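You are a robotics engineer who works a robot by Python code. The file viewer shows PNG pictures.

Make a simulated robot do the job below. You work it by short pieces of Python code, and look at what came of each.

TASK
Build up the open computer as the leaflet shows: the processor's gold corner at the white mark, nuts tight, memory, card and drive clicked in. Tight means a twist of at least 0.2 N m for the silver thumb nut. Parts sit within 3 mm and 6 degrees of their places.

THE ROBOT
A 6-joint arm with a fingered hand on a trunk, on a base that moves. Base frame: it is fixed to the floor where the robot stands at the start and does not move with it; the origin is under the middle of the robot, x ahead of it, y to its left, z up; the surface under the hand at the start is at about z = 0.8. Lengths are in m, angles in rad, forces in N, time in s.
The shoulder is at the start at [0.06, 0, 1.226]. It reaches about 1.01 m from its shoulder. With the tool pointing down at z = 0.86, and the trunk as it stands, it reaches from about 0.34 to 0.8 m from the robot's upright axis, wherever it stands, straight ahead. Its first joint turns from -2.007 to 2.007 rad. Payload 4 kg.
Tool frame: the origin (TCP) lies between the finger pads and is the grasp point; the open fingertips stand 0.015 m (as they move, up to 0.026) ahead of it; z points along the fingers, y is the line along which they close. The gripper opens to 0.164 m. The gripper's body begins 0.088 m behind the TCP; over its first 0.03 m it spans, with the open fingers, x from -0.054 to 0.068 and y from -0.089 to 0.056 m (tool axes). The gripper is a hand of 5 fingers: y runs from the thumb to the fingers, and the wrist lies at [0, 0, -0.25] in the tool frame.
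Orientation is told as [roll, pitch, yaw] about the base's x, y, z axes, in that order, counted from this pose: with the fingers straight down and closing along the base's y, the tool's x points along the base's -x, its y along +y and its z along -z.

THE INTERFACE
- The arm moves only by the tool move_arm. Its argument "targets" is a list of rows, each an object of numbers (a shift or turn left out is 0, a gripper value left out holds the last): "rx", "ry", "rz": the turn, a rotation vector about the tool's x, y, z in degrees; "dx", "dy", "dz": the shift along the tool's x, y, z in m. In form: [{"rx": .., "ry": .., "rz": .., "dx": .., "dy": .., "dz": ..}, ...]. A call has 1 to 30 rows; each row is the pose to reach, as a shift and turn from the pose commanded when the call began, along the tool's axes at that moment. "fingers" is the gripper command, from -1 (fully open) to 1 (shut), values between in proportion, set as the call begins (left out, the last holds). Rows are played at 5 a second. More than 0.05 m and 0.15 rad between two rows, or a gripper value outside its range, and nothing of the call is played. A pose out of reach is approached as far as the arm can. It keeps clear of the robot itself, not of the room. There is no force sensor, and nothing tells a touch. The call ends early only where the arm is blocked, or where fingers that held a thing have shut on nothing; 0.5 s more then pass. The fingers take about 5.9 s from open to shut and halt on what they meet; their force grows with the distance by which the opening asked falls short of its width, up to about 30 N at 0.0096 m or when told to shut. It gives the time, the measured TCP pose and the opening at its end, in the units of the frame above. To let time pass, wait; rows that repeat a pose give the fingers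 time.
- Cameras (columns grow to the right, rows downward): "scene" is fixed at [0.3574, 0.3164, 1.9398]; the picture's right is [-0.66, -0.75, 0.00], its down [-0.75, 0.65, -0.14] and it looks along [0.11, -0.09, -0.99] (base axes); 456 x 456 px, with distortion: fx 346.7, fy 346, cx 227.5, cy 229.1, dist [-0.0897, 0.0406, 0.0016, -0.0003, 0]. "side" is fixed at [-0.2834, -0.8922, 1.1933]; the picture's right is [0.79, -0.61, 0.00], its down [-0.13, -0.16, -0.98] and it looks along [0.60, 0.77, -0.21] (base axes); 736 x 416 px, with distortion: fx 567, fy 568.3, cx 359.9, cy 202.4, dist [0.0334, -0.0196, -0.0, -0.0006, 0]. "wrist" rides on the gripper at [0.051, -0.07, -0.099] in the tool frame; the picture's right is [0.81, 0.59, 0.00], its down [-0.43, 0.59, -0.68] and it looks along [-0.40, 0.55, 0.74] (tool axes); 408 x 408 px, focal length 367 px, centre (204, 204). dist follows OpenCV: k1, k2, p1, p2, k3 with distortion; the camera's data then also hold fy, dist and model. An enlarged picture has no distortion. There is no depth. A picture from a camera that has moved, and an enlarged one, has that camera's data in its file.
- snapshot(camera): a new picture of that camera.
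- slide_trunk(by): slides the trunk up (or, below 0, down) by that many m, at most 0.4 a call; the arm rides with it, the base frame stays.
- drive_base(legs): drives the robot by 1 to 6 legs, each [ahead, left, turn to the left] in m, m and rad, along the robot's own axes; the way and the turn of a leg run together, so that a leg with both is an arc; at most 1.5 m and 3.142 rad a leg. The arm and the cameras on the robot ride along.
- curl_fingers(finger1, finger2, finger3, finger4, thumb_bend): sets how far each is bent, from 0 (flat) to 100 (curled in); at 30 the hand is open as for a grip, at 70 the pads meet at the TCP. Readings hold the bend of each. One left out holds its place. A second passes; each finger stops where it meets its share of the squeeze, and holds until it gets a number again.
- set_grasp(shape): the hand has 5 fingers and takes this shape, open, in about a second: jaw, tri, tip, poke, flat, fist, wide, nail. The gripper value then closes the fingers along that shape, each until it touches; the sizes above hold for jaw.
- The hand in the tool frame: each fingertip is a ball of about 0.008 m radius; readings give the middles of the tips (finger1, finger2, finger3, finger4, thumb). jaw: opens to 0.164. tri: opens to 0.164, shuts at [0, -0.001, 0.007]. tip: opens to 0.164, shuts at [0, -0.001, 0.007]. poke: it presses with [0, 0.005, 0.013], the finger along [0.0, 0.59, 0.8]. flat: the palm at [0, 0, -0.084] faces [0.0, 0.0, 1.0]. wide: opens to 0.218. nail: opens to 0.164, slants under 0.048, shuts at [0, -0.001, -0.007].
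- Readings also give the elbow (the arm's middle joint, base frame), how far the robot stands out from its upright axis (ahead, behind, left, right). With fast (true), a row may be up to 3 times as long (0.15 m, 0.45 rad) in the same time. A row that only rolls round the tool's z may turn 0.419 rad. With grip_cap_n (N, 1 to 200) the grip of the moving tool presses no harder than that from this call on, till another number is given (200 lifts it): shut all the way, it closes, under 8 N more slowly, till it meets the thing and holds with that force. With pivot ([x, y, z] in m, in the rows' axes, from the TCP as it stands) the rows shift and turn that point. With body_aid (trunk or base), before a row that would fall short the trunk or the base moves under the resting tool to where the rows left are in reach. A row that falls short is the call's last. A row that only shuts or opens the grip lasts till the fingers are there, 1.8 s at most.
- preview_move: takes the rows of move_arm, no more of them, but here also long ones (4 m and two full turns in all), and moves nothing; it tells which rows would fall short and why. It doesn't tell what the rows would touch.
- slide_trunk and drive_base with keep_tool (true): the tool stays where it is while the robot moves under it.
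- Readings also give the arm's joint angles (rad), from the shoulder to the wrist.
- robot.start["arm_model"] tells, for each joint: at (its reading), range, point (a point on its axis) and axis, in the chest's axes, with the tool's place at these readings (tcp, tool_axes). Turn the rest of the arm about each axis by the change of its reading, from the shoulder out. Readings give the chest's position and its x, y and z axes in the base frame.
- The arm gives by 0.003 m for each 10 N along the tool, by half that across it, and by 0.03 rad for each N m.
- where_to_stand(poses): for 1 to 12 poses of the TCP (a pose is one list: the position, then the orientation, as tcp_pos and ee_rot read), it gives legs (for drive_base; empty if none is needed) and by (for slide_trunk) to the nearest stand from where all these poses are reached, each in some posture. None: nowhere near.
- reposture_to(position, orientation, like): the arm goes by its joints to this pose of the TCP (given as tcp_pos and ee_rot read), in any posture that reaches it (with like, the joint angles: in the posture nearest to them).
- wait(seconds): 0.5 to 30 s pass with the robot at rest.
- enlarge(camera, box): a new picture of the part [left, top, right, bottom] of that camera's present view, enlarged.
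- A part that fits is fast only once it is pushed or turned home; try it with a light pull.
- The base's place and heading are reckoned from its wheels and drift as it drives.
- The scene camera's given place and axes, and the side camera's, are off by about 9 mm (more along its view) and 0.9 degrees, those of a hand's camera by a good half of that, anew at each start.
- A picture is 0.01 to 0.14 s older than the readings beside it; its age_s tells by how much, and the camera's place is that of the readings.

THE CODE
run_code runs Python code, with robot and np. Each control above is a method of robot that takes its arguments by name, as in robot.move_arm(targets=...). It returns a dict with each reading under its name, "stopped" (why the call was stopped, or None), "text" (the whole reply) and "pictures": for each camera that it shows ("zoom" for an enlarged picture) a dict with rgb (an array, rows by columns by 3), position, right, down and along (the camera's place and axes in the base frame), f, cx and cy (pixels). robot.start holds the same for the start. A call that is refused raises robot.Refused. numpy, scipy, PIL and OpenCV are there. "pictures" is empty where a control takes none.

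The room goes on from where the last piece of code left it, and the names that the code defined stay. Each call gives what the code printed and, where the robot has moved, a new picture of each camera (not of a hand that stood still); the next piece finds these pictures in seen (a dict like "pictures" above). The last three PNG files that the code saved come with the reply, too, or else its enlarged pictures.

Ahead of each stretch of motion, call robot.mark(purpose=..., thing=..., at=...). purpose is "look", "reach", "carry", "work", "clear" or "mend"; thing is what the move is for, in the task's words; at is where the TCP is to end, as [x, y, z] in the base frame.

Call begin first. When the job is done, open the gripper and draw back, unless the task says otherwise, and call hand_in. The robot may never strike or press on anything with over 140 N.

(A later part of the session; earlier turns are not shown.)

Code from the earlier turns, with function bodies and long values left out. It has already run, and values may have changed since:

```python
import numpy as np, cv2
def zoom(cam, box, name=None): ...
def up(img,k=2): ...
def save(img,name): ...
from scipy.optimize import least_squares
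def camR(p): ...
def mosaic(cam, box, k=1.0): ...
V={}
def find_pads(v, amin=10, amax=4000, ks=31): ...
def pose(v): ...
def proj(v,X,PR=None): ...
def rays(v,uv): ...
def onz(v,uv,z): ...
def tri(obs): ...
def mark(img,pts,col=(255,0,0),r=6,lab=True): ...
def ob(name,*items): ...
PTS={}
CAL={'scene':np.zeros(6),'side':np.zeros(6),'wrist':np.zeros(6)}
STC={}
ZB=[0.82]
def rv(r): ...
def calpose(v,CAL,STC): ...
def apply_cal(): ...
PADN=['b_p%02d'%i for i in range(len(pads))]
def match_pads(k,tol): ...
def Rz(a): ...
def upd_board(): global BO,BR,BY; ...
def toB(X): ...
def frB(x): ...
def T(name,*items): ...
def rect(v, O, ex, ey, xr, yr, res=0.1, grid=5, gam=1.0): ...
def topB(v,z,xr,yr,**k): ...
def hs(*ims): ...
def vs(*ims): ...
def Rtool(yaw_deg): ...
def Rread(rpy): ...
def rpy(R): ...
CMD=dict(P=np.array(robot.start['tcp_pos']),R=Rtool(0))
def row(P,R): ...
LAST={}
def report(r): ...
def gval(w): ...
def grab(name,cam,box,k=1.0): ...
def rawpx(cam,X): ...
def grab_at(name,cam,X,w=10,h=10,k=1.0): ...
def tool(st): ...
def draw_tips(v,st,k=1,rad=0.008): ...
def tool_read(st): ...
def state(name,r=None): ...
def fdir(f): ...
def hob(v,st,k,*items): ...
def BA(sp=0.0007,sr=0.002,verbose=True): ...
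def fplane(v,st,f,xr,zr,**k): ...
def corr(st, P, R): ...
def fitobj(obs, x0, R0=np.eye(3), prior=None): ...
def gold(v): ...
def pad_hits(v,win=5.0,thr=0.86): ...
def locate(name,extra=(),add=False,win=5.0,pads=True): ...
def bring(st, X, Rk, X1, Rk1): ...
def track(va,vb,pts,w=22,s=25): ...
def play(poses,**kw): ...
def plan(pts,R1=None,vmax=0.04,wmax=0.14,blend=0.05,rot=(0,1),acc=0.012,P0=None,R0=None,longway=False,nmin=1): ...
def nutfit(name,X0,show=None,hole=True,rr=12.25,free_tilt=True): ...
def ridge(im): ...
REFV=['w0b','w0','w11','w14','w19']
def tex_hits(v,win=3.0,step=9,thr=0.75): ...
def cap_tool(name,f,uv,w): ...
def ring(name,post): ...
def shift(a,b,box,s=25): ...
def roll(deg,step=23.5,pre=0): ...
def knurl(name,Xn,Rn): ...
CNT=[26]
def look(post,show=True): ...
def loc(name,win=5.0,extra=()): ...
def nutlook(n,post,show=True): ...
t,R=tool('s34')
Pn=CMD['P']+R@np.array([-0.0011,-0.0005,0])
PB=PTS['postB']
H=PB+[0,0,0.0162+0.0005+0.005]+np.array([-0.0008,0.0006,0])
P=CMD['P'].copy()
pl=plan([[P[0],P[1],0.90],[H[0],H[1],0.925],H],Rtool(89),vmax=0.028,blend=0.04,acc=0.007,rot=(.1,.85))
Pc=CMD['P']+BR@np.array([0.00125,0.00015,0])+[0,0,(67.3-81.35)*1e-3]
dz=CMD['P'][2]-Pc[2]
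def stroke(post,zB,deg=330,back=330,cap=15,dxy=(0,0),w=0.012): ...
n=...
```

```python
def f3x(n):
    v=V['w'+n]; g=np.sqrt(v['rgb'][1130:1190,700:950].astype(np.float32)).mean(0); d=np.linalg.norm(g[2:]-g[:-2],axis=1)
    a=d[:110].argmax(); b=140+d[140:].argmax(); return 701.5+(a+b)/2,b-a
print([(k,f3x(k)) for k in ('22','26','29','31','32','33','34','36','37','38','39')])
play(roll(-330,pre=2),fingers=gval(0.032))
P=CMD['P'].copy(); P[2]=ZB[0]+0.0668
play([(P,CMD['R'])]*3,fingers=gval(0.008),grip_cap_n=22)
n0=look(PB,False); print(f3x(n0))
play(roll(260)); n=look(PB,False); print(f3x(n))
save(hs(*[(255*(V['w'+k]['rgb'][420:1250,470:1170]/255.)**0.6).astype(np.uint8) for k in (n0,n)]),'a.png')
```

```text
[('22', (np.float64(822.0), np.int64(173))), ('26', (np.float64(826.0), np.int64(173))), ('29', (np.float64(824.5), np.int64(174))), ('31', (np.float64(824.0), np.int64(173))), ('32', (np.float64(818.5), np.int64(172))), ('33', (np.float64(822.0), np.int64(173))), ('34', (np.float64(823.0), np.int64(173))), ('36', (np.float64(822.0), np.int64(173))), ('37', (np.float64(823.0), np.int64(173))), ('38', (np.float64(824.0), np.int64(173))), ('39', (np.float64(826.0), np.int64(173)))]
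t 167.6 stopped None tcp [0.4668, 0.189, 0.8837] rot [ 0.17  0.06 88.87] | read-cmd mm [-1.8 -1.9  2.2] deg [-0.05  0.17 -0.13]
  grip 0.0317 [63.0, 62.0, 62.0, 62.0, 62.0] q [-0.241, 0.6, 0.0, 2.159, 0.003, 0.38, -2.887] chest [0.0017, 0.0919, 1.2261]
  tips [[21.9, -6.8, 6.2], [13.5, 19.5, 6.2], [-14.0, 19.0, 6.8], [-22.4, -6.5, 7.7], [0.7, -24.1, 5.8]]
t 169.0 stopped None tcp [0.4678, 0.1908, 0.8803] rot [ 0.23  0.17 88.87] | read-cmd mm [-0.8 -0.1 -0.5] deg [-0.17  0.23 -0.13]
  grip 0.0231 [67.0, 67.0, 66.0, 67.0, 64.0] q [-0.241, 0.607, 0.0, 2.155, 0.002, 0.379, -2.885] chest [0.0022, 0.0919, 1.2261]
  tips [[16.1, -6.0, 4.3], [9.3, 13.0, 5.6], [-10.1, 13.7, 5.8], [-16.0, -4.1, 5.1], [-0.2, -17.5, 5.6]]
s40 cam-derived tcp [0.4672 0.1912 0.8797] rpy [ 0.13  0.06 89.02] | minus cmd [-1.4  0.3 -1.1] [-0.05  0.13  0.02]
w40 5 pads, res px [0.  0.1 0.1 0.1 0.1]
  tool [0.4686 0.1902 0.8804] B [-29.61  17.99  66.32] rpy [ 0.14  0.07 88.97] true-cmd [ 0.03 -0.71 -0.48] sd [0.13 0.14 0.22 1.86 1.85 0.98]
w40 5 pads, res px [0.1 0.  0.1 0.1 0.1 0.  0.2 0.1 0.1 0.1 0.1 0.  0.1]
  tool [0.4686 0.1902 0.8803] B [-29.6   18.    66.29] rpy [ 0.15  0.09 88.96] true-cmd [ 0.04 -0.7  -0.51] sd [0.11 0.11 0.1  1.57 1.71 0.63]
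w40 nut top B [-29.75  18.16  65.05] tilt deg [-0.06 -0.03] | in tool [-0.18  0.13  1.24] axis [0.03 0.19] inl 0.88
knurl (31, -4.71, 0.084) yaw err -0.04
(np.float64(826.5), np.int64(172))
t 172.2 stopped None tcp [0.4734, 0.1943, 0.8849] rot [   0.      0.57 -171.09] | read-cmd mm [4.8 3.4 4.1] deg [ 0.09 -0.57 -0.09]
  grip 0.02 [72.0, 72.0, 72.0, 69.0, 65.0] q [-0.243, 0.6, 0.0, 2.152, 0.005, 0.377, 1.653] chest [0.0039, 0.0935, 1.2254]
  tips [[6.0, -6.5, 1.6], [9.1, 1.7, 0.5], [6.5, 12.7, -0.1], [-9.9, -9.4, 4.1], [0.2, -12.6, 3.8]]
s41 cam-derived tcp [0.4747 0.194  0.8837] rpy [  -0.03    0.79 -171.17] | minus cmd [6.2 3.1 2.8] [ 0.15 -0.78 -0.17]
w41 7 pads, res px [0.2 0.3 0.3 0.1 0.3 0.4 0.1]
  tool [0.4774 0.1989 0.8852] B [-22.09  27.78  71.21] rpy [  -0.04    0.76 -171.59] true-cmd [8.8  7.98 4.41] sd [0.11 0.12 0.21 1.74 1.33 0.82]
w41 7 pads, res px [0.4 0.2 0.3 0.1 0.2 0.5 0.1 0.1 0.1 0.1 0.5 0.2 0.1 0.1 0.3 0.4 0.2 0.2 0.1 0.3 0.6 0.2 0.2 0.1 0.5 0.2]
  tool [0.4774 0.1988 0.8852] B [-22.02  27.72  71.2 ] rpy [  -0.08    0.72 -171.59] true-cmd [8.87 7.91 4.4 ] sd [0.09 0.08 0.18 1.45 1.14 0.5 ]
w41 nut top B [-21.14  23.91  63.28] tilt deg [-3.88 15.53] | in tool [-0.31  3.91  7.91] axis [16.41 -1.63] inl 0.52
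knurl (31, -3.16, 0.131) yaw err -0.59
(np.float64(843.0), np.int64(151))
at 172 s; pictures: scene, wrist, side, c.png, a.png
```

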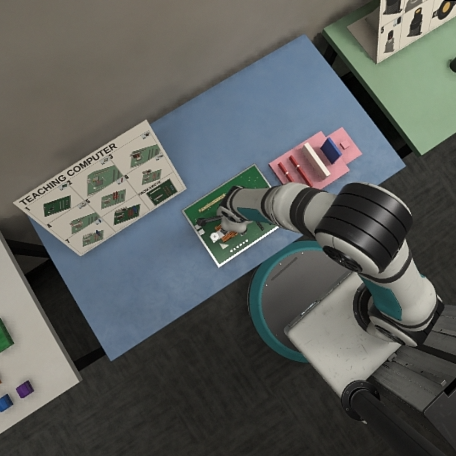

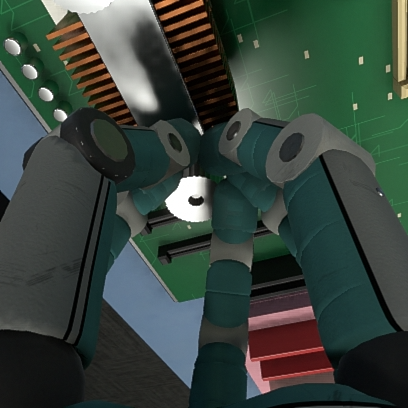

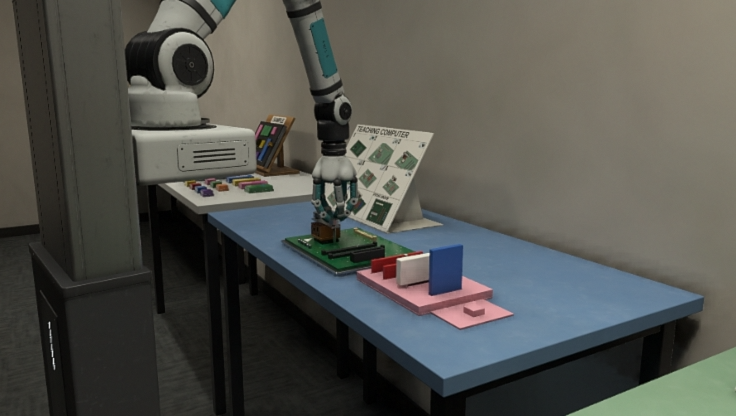

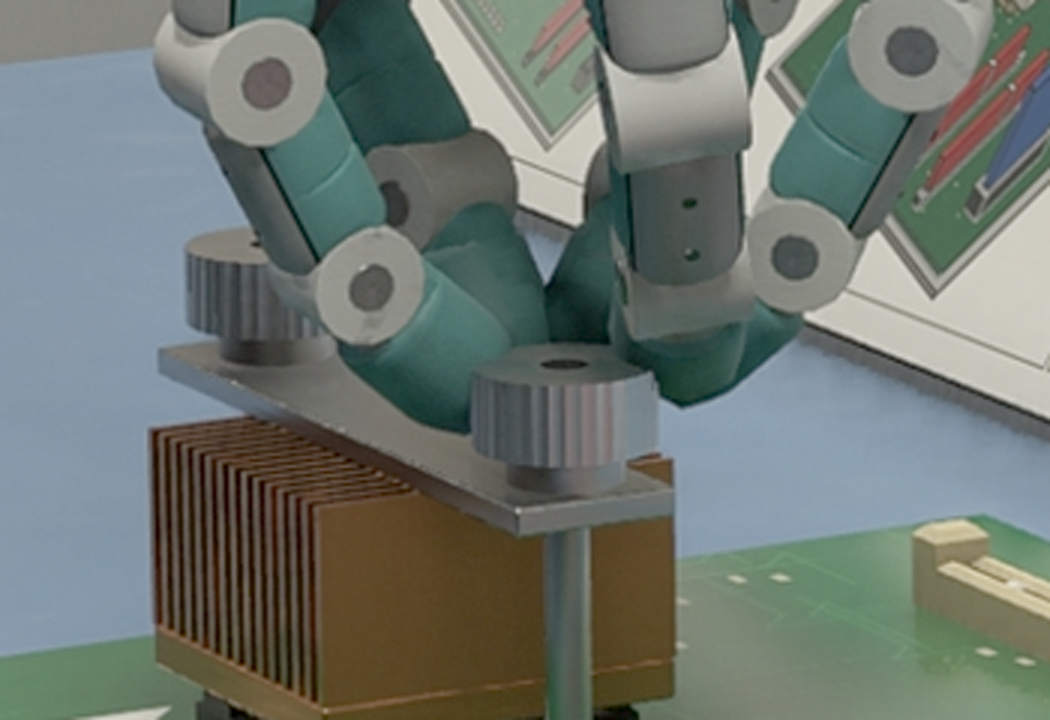

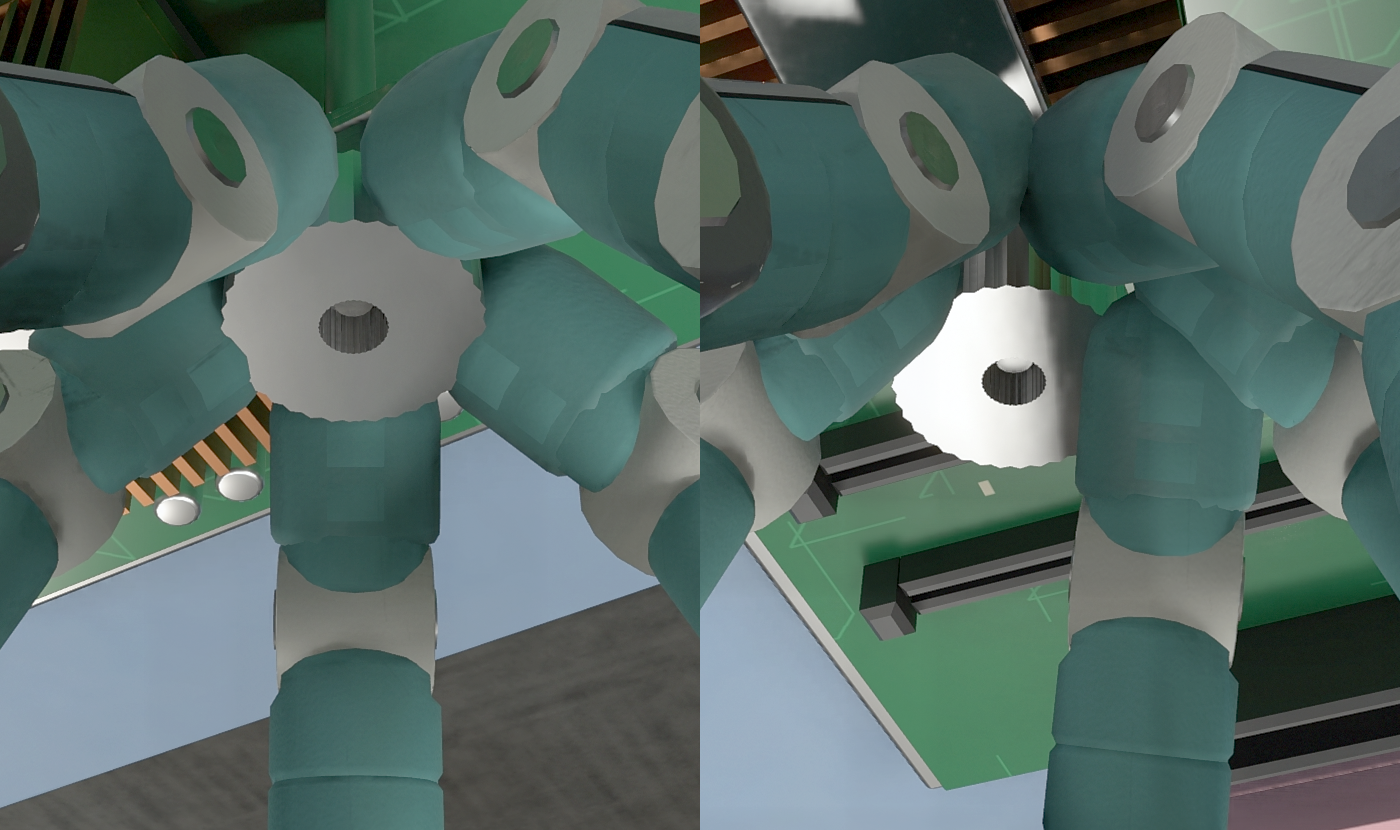

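```python
robot.mark(purpose='mend',thing='second silver thumb nut',at=[0.472,0.192,0.888])
P=CMD['P'].copy(); Pn=P+np.array([0.004,0.0025,0.004])
r=play([(Pn,CMD['R'])]*3,fingers=gval(0.046)); state('s42'); CNT[0]=42
grab('si42','side',[278,205,401,275]); grab('sc42','scene',[175,160,300,272])
save(V['sc42']['rgb'],'a.png'); save(up(V['si42']['rgb']),'b.png')
def move_board(views,win=8):
    x=np.zeros(3); names=[n for n in PTS if n.startswith('b_') or n.startswith('post')]
    for it in range(2):
        ob_=[]
        for k in views:
            v=V[k]
            if v['cam']=='scene': ob_+=[(v,PTS[h[0]],h[1]) for h in pad_hits(v,win if it==0 else 1.0,0.8)]
            elif it==1:
                pp=find_pads(v,amin=6)
                for n in PADN:
                    d=np.linalg.norm(pp-proj(v,PTS[n])[0],axis=1)
                    if d.min()<2: ob_.append((v,PTS[n],pp[d.argmin()]))
        O=BO.copy(); f=lambda x,X:(X-O)@Rz(x[2]).T+O+[x[0],x[1],0]
        res=lambda x:np.concatenate([proj(v,f(x,X))[0]-uv for v,X,uv in ob_])
        s=least_squares(res,np.zeros(3),x_scale=1e-3,loss='soft_l1',f_scale=.3); s=least_squares(res,s.x,x_scale=1e-3,loss='cauchy',f_scale=.3)
        print(len(ob_),'shift mm',s.x[:2]*1e3,'deg',np.degrees(s.x[2]),'med res',np.median(np.abs(s.fun)))
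        for n in names: PTS[n]=f(s.x,PTS[n])
        for u in REF.values(): u['P']=f(s.x,u['P']); u['R']=Rz(s.x[2])@u['R']
        upd_board()
REF={k:dict(V[k]) for k in REFV}
FO,FR=BO.copy(),BR.copy()   # the foam's frame = the board's first frame
def toF(X): return (np.array(X)-FO)@FR*1e3
def frF(x): return np.array(x,float)*1e-3@FR.T+FO
def apply_cal():
    for k,v in V.items(): v['P'],v['R']=(REF[k]['P'],REF[k]['R']) if k in REF else calpose(v,CAL,STC)
move_board(['sc42','si42']); apply_cal(); print(BO,np.degrees(BY)); PA,PB=PTS['postA'],PTS['postB']
v=grab('w42','wrist',[0,0,408,408],k=1.5); loc('w42'); Xn,Rn=nutfit('w42',PB+[0,0,0.0035],'c.png',rr=12.32)
```

```text
t 174.0 stopped None tcp [0.4728, 0.1927, 0.8853] rot [   0.06   -0.17 -171.14] | read-cmd mm [ 0.2 -0.7  0.5] deg [-0.08  0.16 -0.14]
  grip 0.046 [59.0, 59.0, 59.0, 59.0, 59.0] q [-0.244, 0.602, 0.0, 2.143, 0.003, 0.396, 1.656] chest [0.0022, 0.0912, 1.2259]
  tips [[29.0, -9.9, 6.8], [18.1, 25.1, 7.1], [-18.8, 26.0, 5.8], [-30.6, -10.2, 6.4], [-0.1, -31.6, 7.4]]
s42 cam-derived tcp [0.4708 0.1916 0.884 ] rpy [  -0.07   -0.23 -171.09] | minus cmd [-1.8 -1.8 -0.8] [ 0.03  0.24 -0.09]
12 shift mm [-1.4158 -4.7791] deg 0.4813577654801819 med res 0.04452028098353367
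26 shift mm [ 0.036  -0.0081] deg 0.012031680389722512 med res 0.061702386517225705
[0.4941 0.1636 0.814 ] -7.255529294840976
w42 6 pads, res px [0.2 0.2 0.  0.1 0.5 0.3]
  tool [0.4726 0.1931 0.8849] B [-25.12  26.52  70.9 ] rpy [  -0.06   -0.23 -171.12] true-cmd [-0.   -0.34  0.1 ] sd [0.13 0.14 0.23 1.82 1.71 0.96]
w42 6 pads, res px [0.2 0.2 0.  0.1 0.5 0.3 0.3 0.5 0.2 0.3 0.1]
  tool [0.4726 0.1931 0.885 ] B [-25.13  26.53  70.92] rpy [  -0.06   -0.23 -171.12] true-cmd [-0.01 -0.32  0.12] sd [0.12 0.12 0.2  1.74 1.54 0.78]
w42 nut top B [-29.71  18.37  65.27] tilt deg [-0.33 -0.16] | in tool [-6.65  6.57  5.67] axis [-0.34 -0.41] inl 0.92
at 174 s; pictures: scene, wrist, side, a.png, b.png, c.png
```

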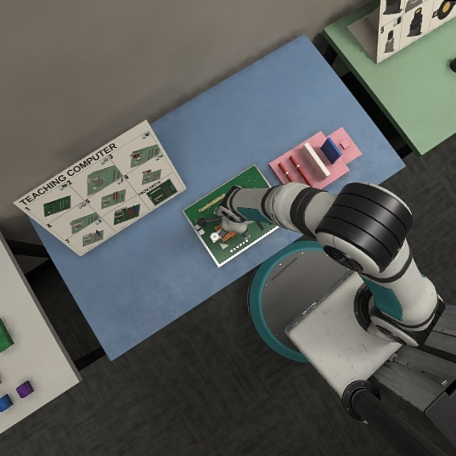

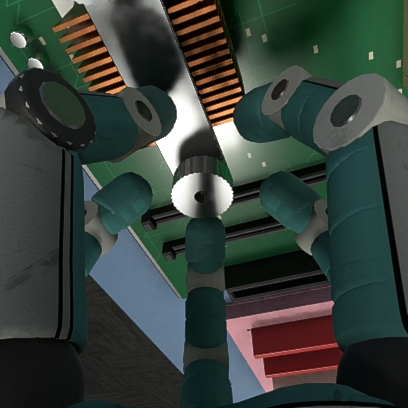

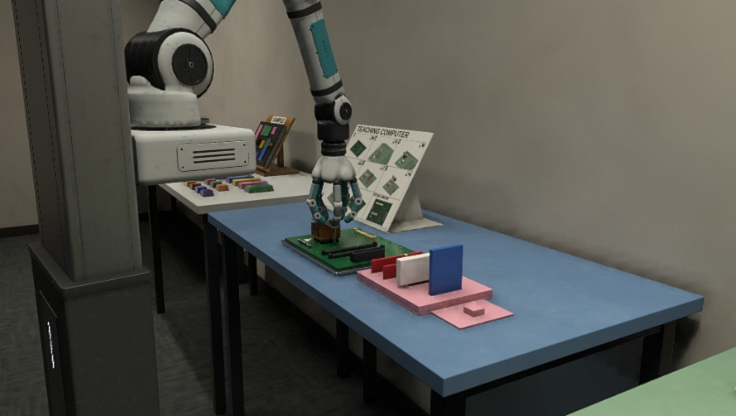

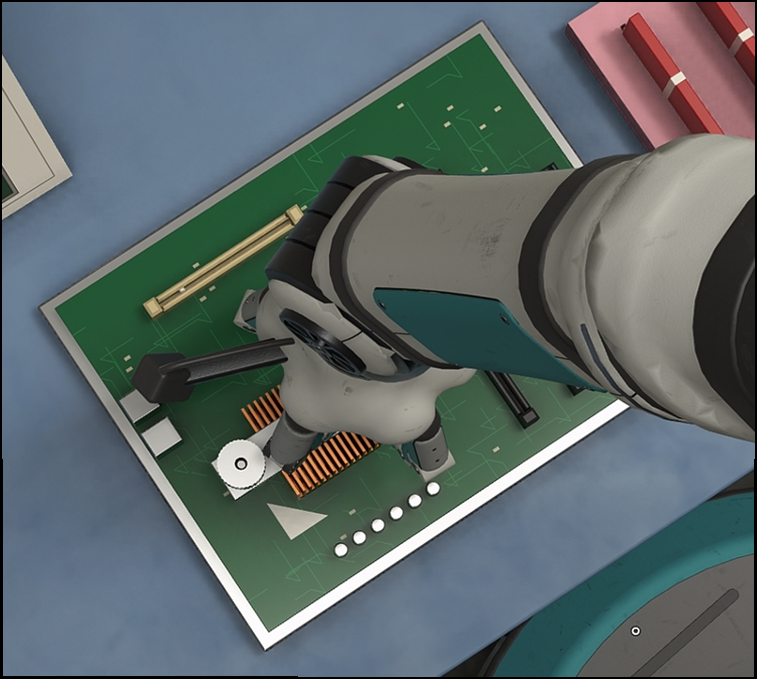

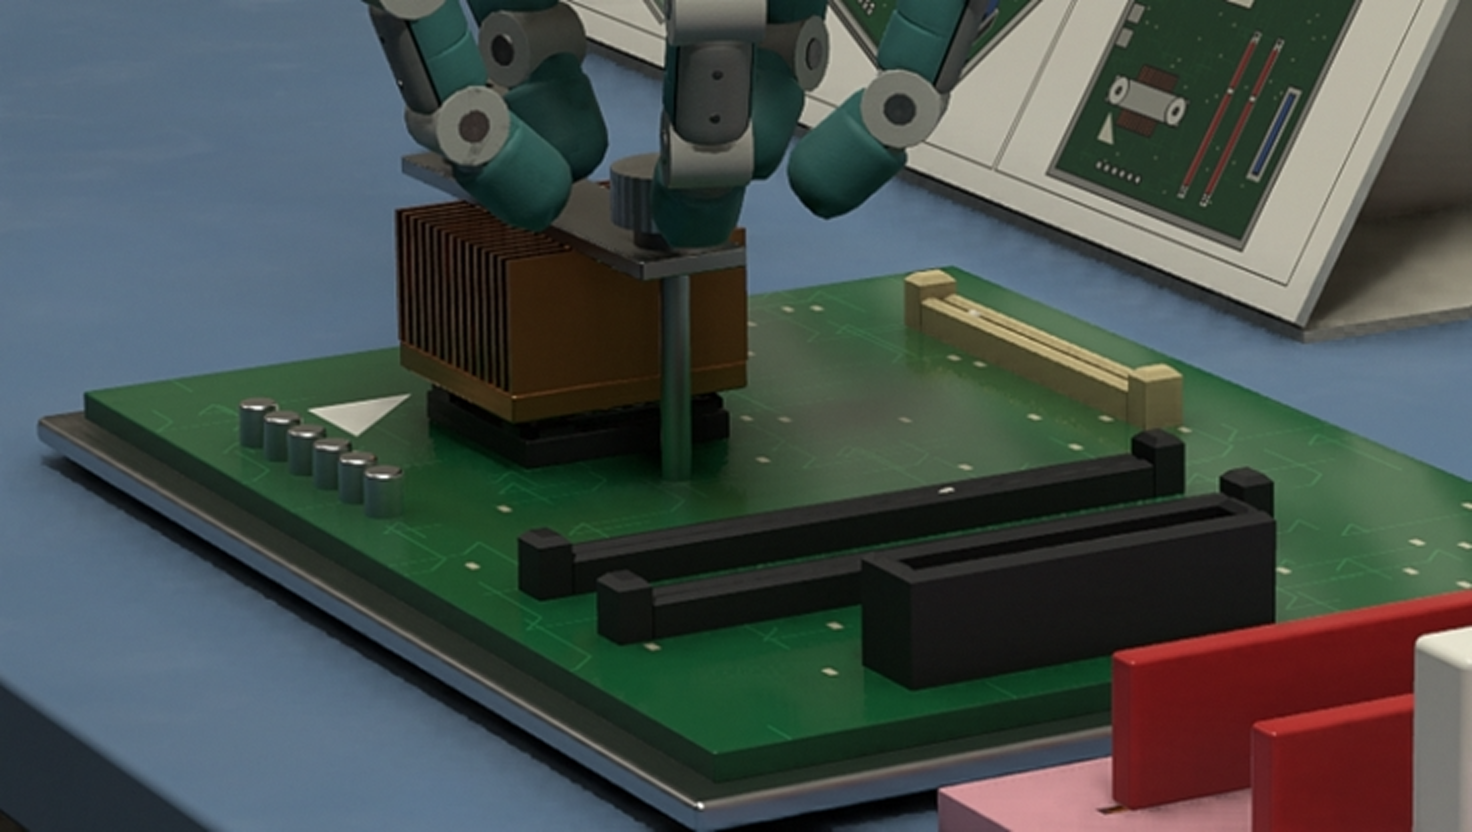

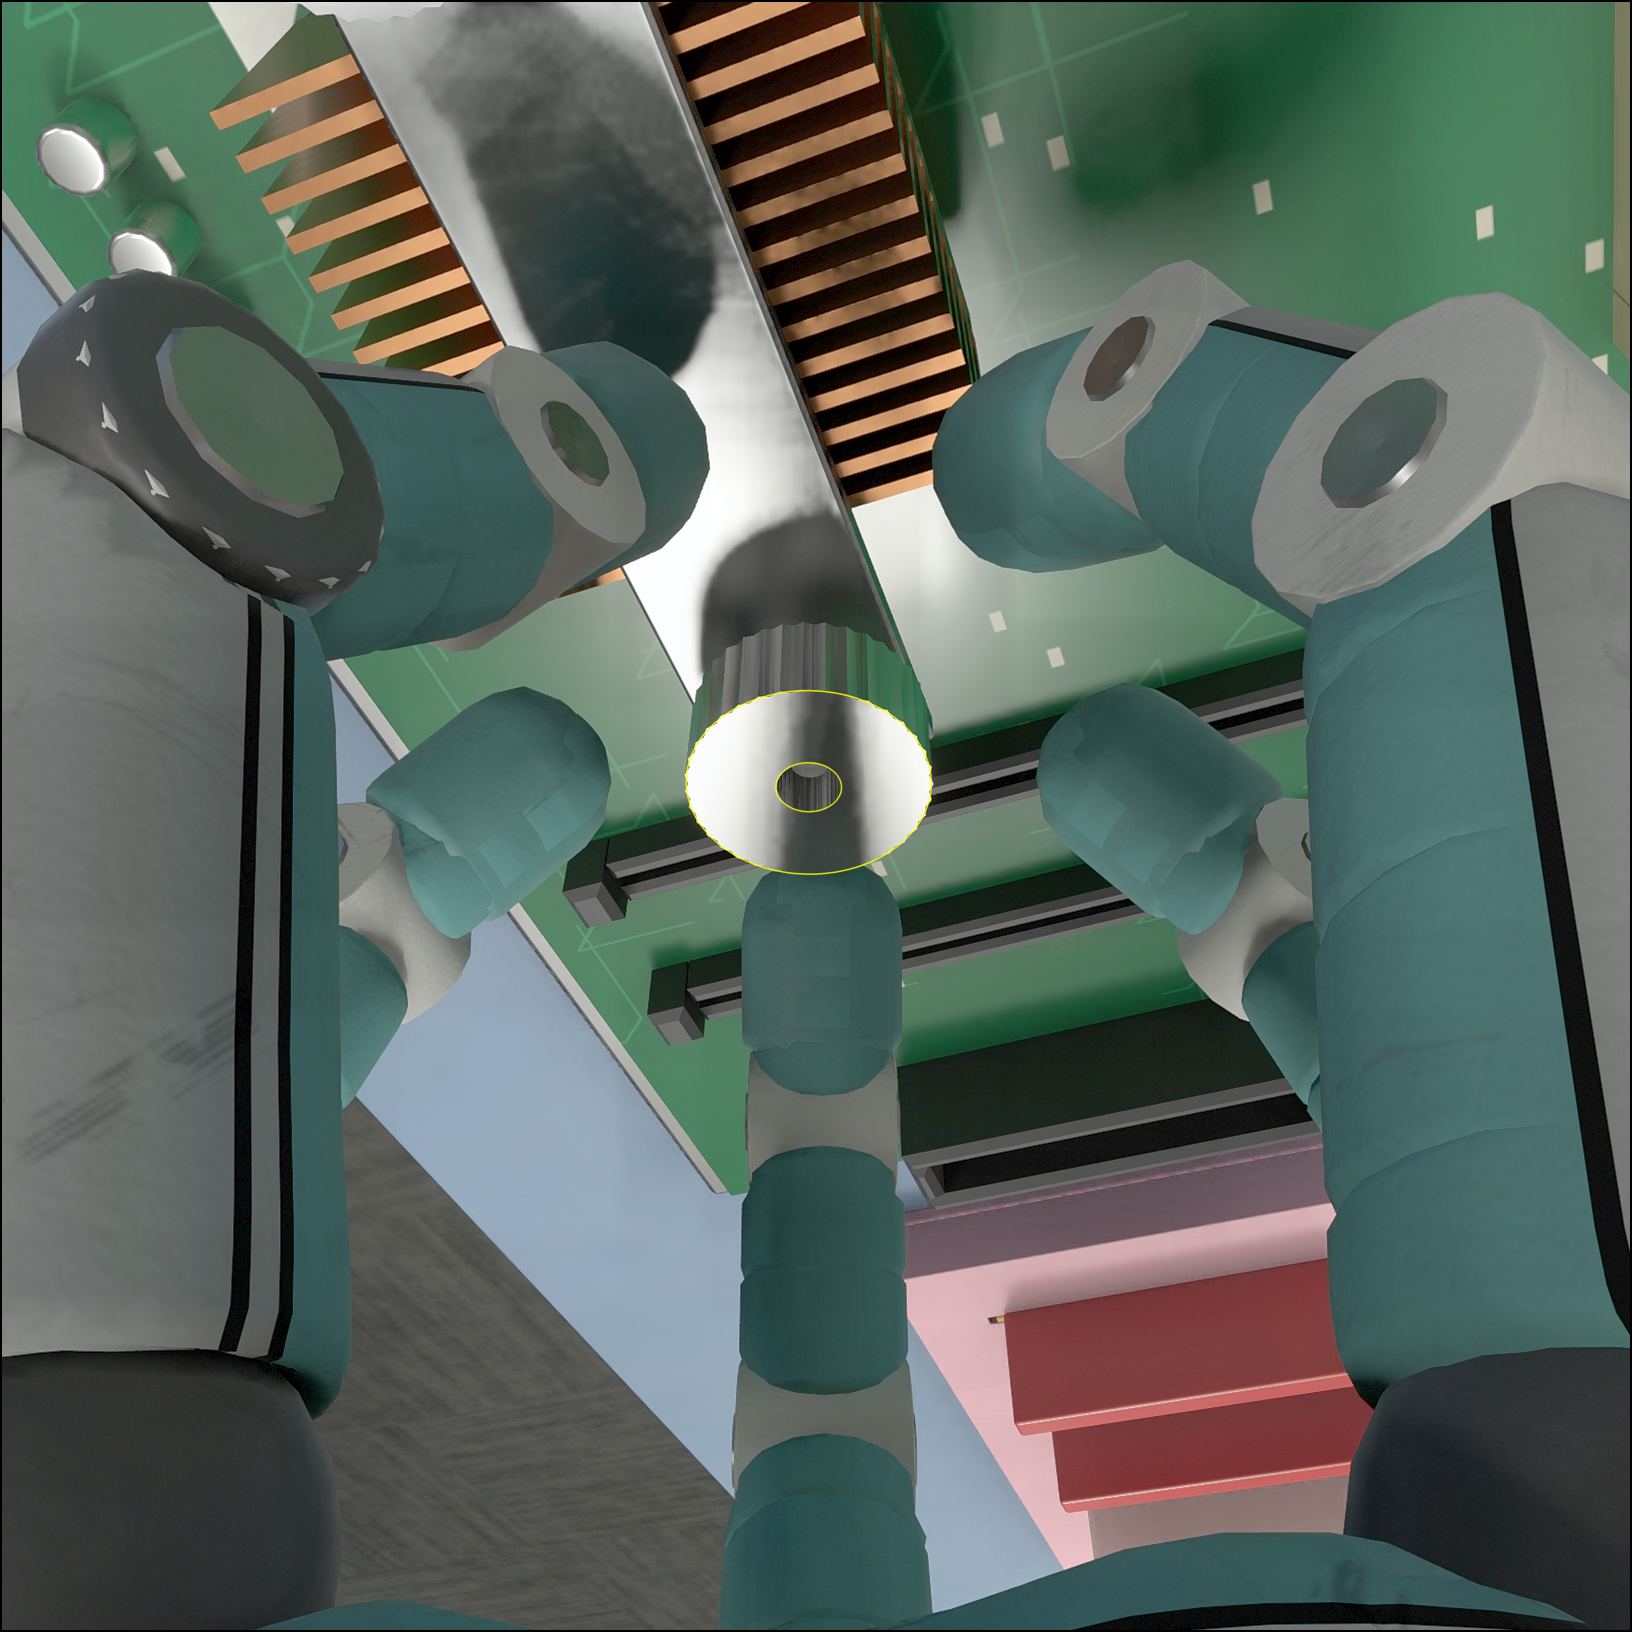

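```python
def knurl(name,Xn,Rn):
    v=V[name]; t,R=tool(v['st']); g=cv2.GaussianBlur(np.sqrt(v['rgb'].astype(np.float32)),(0,0),0.7)
    th=np.linspace(0,2*np.pi,720,endpoint=False); s=np.arange(11.7,12.9,0.02); n=Rn[:,2]; ex=R[:,0]-n*(n@R[:,0]); ey=np.cross(n,ex)
    uv=np.stack([proj(v,Xn+1e-3*a*(np.outer(np.cos(th),ex)+np.outer(np.sin(th),ey))) for a in s],1).astype(np.float32)
    pr=cv2.remap(g,uv[...,0]-.5,uv[...,1]-.5,cv2.INTER_LINEAR); rr=s[np.linalg.norm(pr[:,6:]-pr[:,:-6],axis=2).argmax(1)+3]
    F=np.fft.rfft(rr-rr.mean()); return round(float(-np.degrees(np.angle(F[36]))/36),2),round(float(np.abs(F[36])/360),3)
G=np.r_[PB[:2],ZB[0]+0.0662]+[0,0.0004,0]
robot.mark(purpose='work',thing='second silver thumb nut',at=[float(a) for a in G])
play(plan([G],vmax=0.005,acc=0.003))
play([(G,CMD['R'])],fingers=gval(0.010),grip_cap_n=22)
n0=look(PB,False); print(f3x(n0))
play(roll(8)); n=look(PB,False); print(f3x(n))
save(hs(*[(255*(V['w'+k]['rgb'][420:1250,470:1170]/255.)**0.6).astype(np.uint8) for k in (n0,n)]),'a.png')
```

```text
t 175.3 stopped None tcp [0.4648, 0.1853, 0.8798] rot [   0.06   -0.17 -171.14] | read-cmd mm [-2.  -0.4 -0.4] deg [-0.08  0.16 -0.14]
  grip 0.046 [59.0, 59.0, 59.0, 59.0, 59.0] q [-0.23, 0.604, 0.0, 2.166, 0.003, 0.374, 1.641] chest [0.0021, 0.0912, 1.2259]
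  tips [[29.0, -9.9, 6.8], [18.7, 25.0, 7.5], [-18.8, 26.0, 5.8], [-30.6, -10.2, 6.4], [-0.1, -31.6, 7.4]]
t 176.8 stopped None tcp [0.4666, 0.1863, 0.8817] rot [   0.      0.23 -171.26] | read-cmd mm [-0.2  0.6  1.5] deg [ 0.04 -0.23 -0.26]
  grip 0.0184 [65.0, 66.0, 66.0, 66.0, 65.0] q [-0.23, 0.602, 0.0, 2.169, 0.002, 0.367, 1.646] chest [0.0024, 0.0913, 1.2259]
  tips [[17.0, -5.1, 6.4], [10.0, 14.3, 6.3], [-11.2, 14.1, 5.7], [-16.1, -5.1, 5.5], [-0.3, -16.8, 5.8]]
s43 cam-derived tcp [0.4647 0.1857 0.8798] rpy [  -0.      0.15 -171.31] | minus cmd [-2.1  0.1 -0.5] [ 0.02 -0.14 -0.31]
w43 5 pads, res px [0.2 0.1 0.1 0.2 0.2]
  tool [0.4671 0.1858 0.8802] B [-29.64  18.68  66.21] rpy [  -0.02    0.15 -171.24] true-cmd [0.25 0.16 0.01] sd [0.13 0.15 0.32 1.93 1.96 1.07]
w43 5 pads, res px [0.1 0.3 0.1 0.4 0.2 0.4 0.1 0.3 0.4 0.1 0.2 0.2 0.7 0.  0.3 0.1 0.3 0.6]
  tool [0.4671 0.1859 0.8803] B [-29.65  18.69  66.31] rpy [  -0.04    0.14 -171.22] true-cmd [0.25 0.17 0.11] sd [0.12 0.11 0.24 1.73 1.77 0.67]
w43 nut top B [-29.63  18.22  64.96] tilt deg [-0.05  0.04] | in tool [-0.12  0.46  1.35] axis [ 0.2  -0.08] inl 0.91
knurl (-3.32, 0.132) yaw err -0.22
(np.float64(821.5), np.int64(172))
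t 177.5 stopped None tcp [0.4661, 0.1861, 0.8813] rot [   0.34    0.   -178.88] | read-cmd mm [-0.7  0.4  1.1] deg [-0.34 -0.01  0.12]
  grip 0.0186 [66.0, 66.0, 66.0, 67.0, 65.0] q [-0.232, 0.604, 0.0, 2.166, -0.012, 0.37, 1.794] chest [0.0023, 0.0915, 1.2259]
  tips [[14.4, -6.3, 5.7], [10.7, 12.0, 6.4], [-10.3, 13.9, 5.7], [-16.2, -3.5, 5.8], [-0.4, -16.2, 5.6]]
s44 cam-derived tcp [0.4654 0.184  0.8801] rpy [   0.33    0.15 -178.87] | minus cmd [-1.5 -1.6 -0.2] [-0.33 -0.15  0.13]
w44 7 pads, res px [0.5 0.  0.1 0.2 0.3 0.3 0.6]
  tool [0.4666 0.1857 0.8799] B [-30.13  18.5   65.89] rpy [   0.33    0.07 -178.93] true-cmd [-0.26  0.04 -0.31] sd [0.12 0.11 0.21 1.67 1.57 0.71]
w44 7 pads, res px [0.3 0.2 0.1 0.1 0.5 0.3 0.6 0.2 0.  0.2 0.5 0.  0.3 0.2 0.2 0.2 0.2 0.9]
  tool [0.4666 0.1857 0.88  ] B [-30.09  18.47  65.94] rpy [   0.29    0.04 -178.92] true-cmd [-0.22  0.01 -0.26] sd [0.1  0.09 0.18 1.53 1.34 0.58]
w44 nut top B [-29.75  18.1   64.73] tilt deg [-0.25 -0.11] | in tool [0.27 0.4  1.21] axis [-0.07  0.05] inl 0.97
knurl (4.7, 0.116) yaw err 0.08
(np.float64(828.5), np.int64(172))
at 177 s; pictures: scene, wrist, side, c.png, a.png
```

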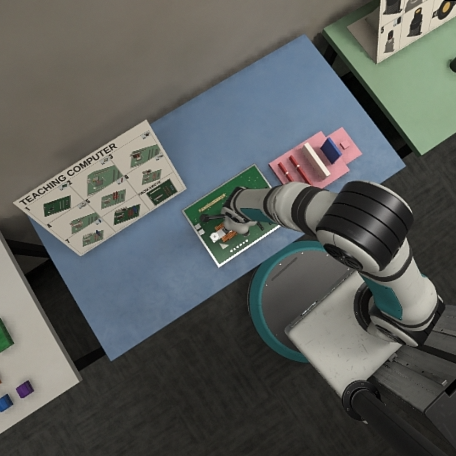

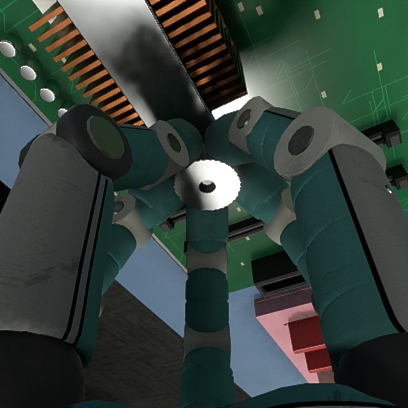

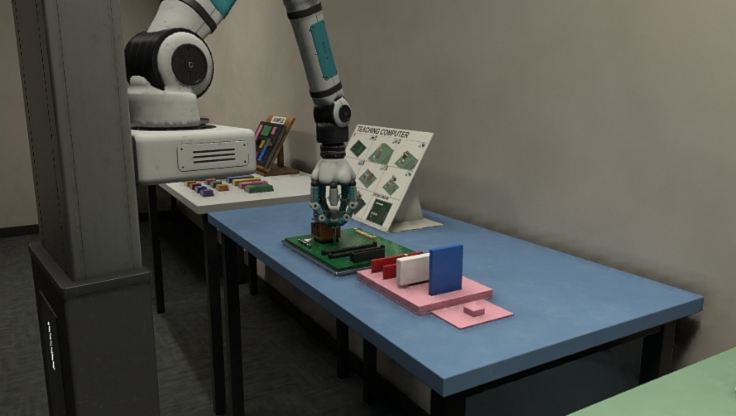

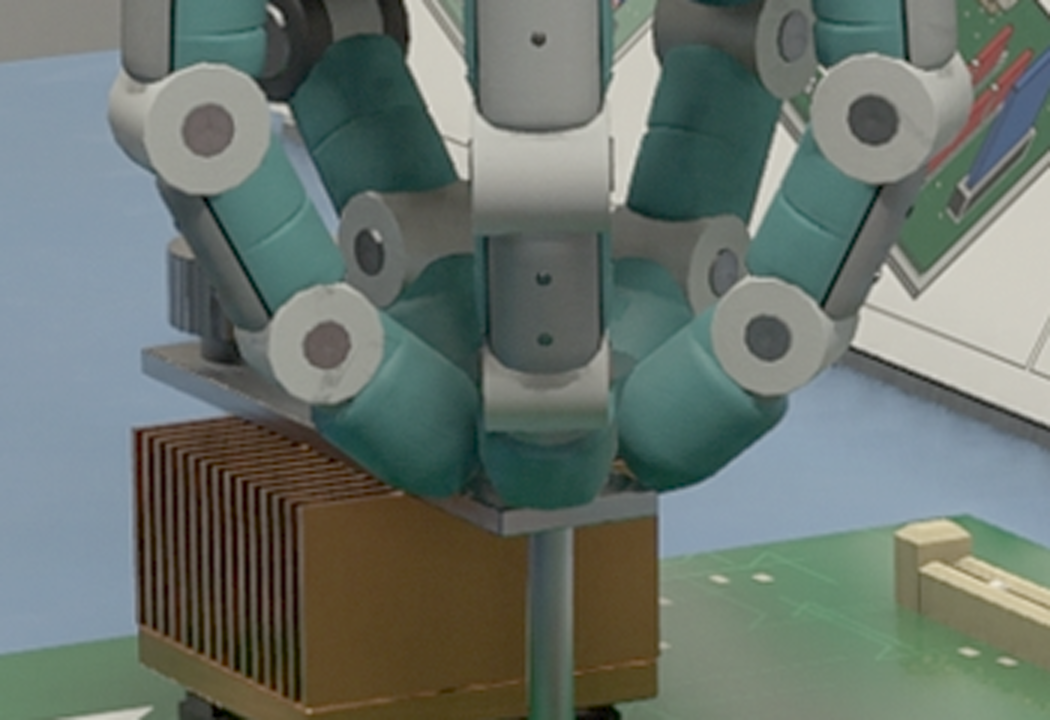

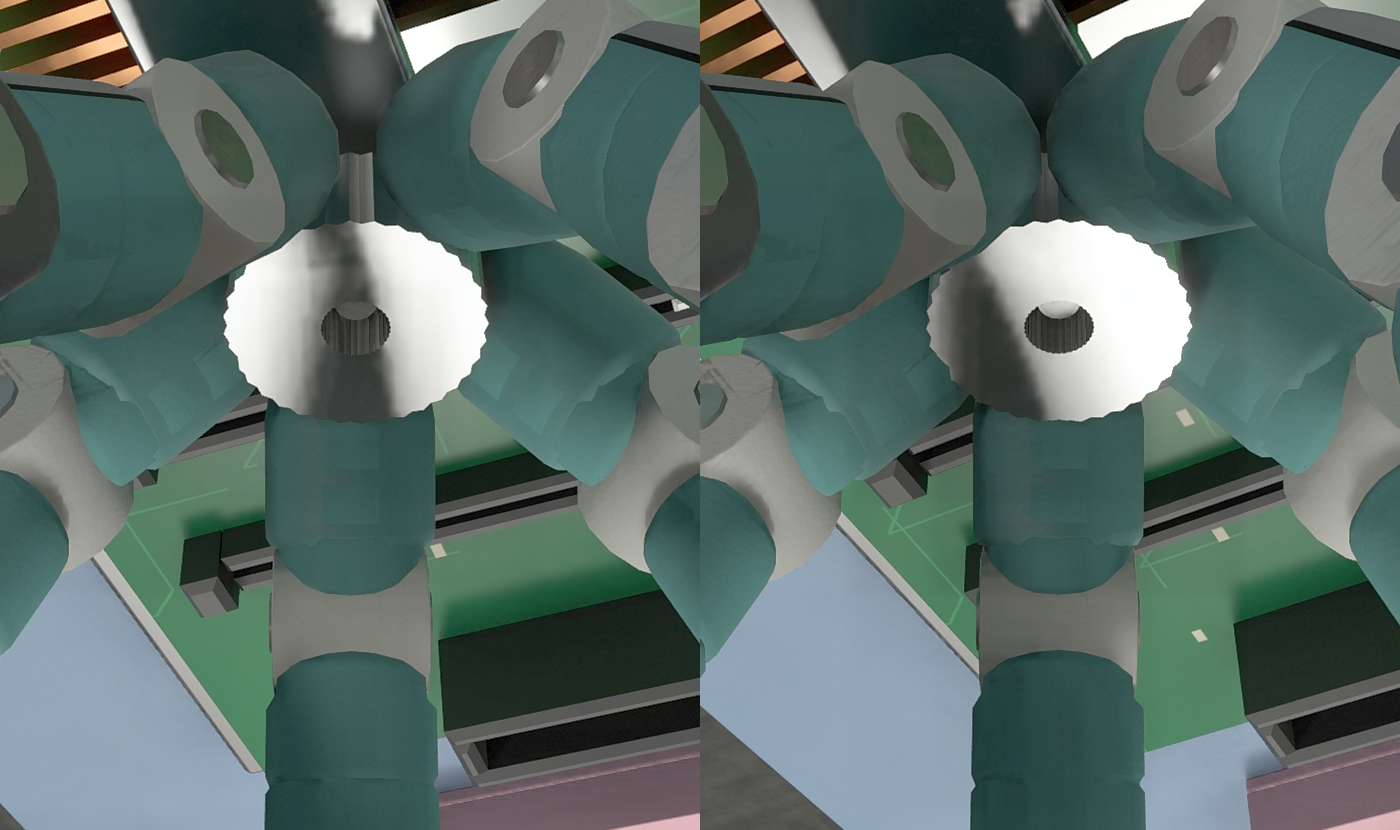

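```python
n0=n; play(roll(12)); n=look(PB,False); print(f3x(n))
save(hs(*[(255*(V['w'+k]['rgb'][420:1250,470:1170]/255.)**0.6).astype(np.uint8) for k in (n0,n)]),'a.png')
```

```text
t 178.2 stopped None tcp [0.4658, 0.1863, 0.8798] rot [  0.17   0.11 169.42] | read-cmd mm [-1.   0.6 -0.4] deg [-0.19 -0.08  0.42]
  grip 0.0186 [66.0, 66.0, 67.0, 67.0, 65.0] q [-0.232, 0.604, 0.0, 2.166, -0.007, 0.37, 1.991] chest [0.0021, 0.0913, 1.2259]
  tips [[14.1, -10.1, 6.0], [13.5, 10.4, 6.4], [-6.9, 14.8, 5.0], [-16.6, -1.8, 5.8], [-0.4, -16.2, 5.6]]
s45 cam-derived tcp [0.4666 0.186  0.8795] rpy [  0.21   0.04 169.47] | minus cmd [-0.2  0.3 -0.7] [-0.22  0.    0.47]
w45 4 pads, res px [0.2 0.2 0.2 0.2]
  tool [0.4663 0.1859 0.8799] B [-30.42  18.6   65.84] rpy [  0.21   0.02 169.47] true-cmd [-0.54  0.18 -0.36] sd [0.15 0.16 0.26 1.75 1.71 0.97]
w45 4 pads, res px [0.2 0.2 0.2 0.2 0.  0.4 0.2 0.1]
  tool [0.4663 0.1859 0.8799] B [-30.39  18.59  65.83] rpy [  0.2    0.   169.47] true-cmd [-0.5   0.16 -0.37] sd [0.11 0.13 0.23 1.68 1.43 0.77]
w45 nut top B [-29.85  18.02  64.57] tilt deg [-0.14  0.17] | in tool [0.57 0.53 1.26] axis [0.14 0.04] inl 0.95
knurl (-4.18, 0.106) yaw err 0.47
(np.float64(844.0), np.int64(173))
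at 178 s; pictures: scene, wrist, side, c.png, a.png
```

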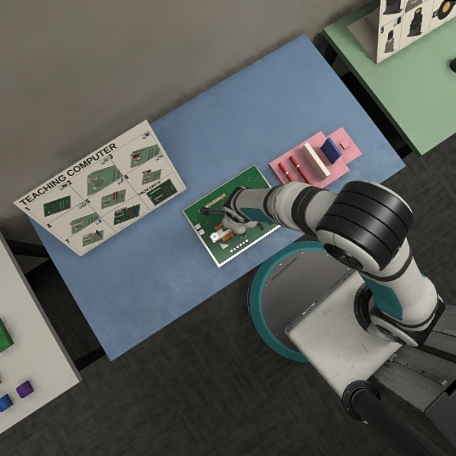

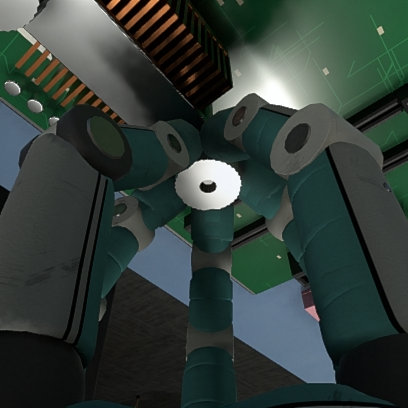

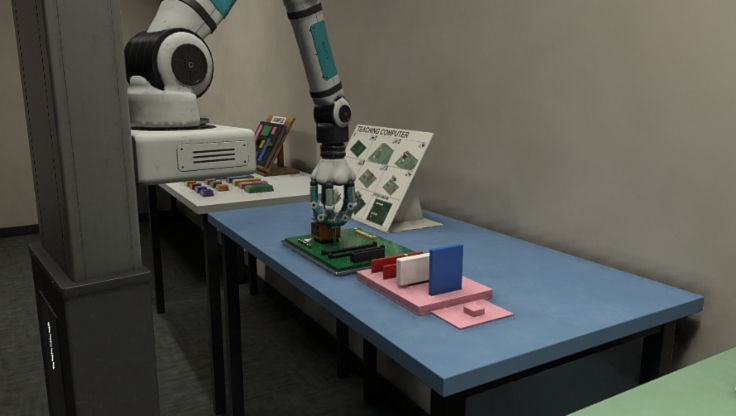

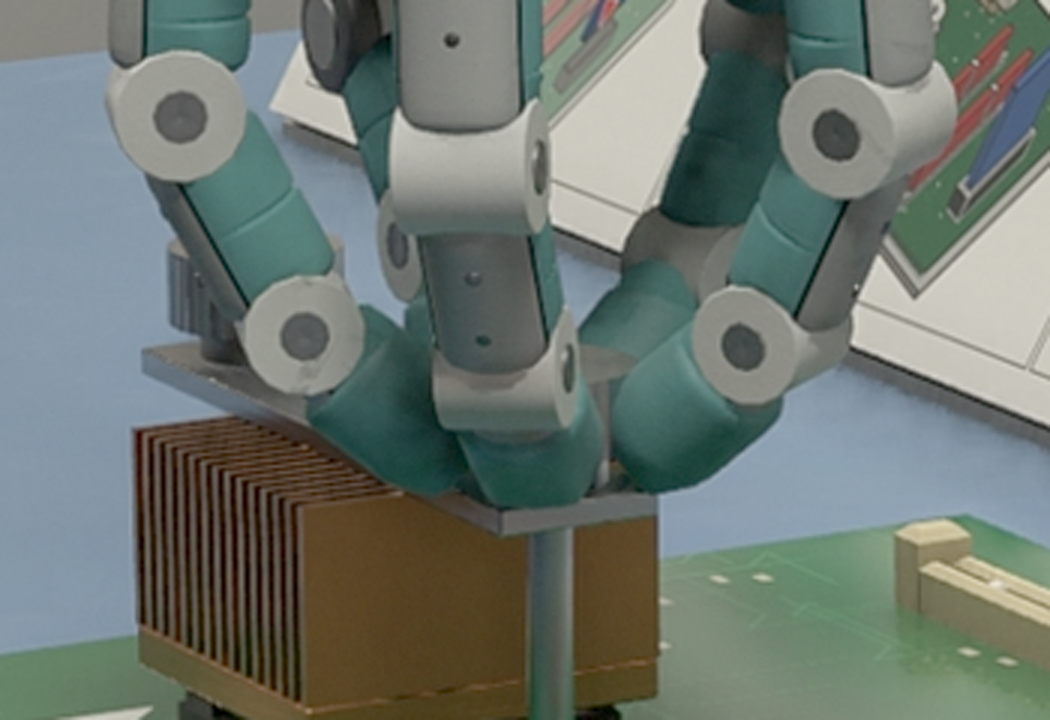

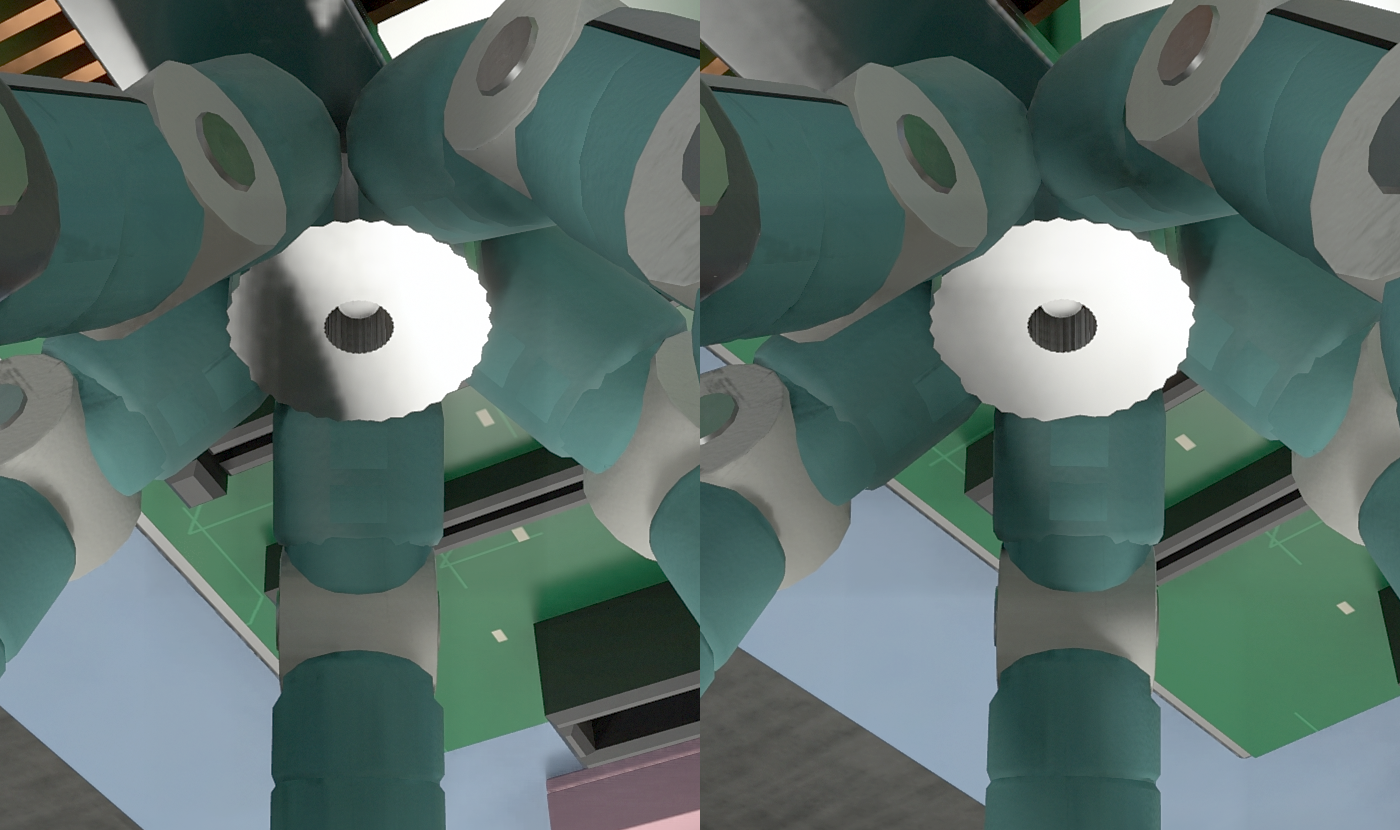

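```python
n0=n; play(roll(9)); n=look(PB,False); print(f3x(n))
save(hs(*[(255*(V['w'+k]['rgb'][420:1250,470:1170]/255.)**0.6).astype(np.uint8) for k in (n0,n)]),'a.png')
```

```text
t 179.1 stopped None tcp [0.4658, 0.1865, 0.8797] rot [  0.17  -0.11 160.89] | read-cmd mm [-1.   0.8 -0.5] deg [-0.12  0.17  0.89]
  grip 0.0187 [66.0, 66.0, 67.0, 67.0, 65.0] q [-0.23, 0.606, 0.0, 2.166, 0.0, 0.372, 2.133] chest [0.0021, 0.0915, 1.2259]
  tips [[14.1, -10.1, 6.0], [13.2, 9.9, 6.4], [-6.9, 14.8, 5.0], [-16.6, -1.2, 5.9], [-0.4, -16.2, 5.6]]
s46 cam-derived tcp [0.4648 0.1867 0.8795] rpy [  0.06  -0.17 160.95] | minus cmd [-2.1  1.  -0.7] [-0.    0.18  0.95]
w46 1 pads, res px [0.]
  tool [0.4665 0.1859 0.8798] B [-30.25  18.69  65.78] rpy [  0.06  -0.17 160.95] true-cmd [-0.36  0.25 -0.42] sd [0.68 2.15 2.1  1.99 2.   2.  ]
w46 1 pads, res px [0.  0.2 0.1 0.1]
  tool [0.4664 0.1859 0.8799] B [-30.28  18.68  65.85] rpy [  0.05  -0.18 160.97] true-cmd [-0.39  0.25 -0.35] sd [0.14 0.12 0.28 1.58 1.84 0.81]
w46 nut top B [-29.77  17.99  64.76] tilt deg [-0.07  0.17] | in tool [0.65 0.57 1.09] axis [-0.04 -0.07] inl 0.94
knurl (2.43, 0.119) yaw err 0.97
(np.float64(844.0), np.int64(173))
at 179 s; pictures: scene, wrist, side, c.png, a.png
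```

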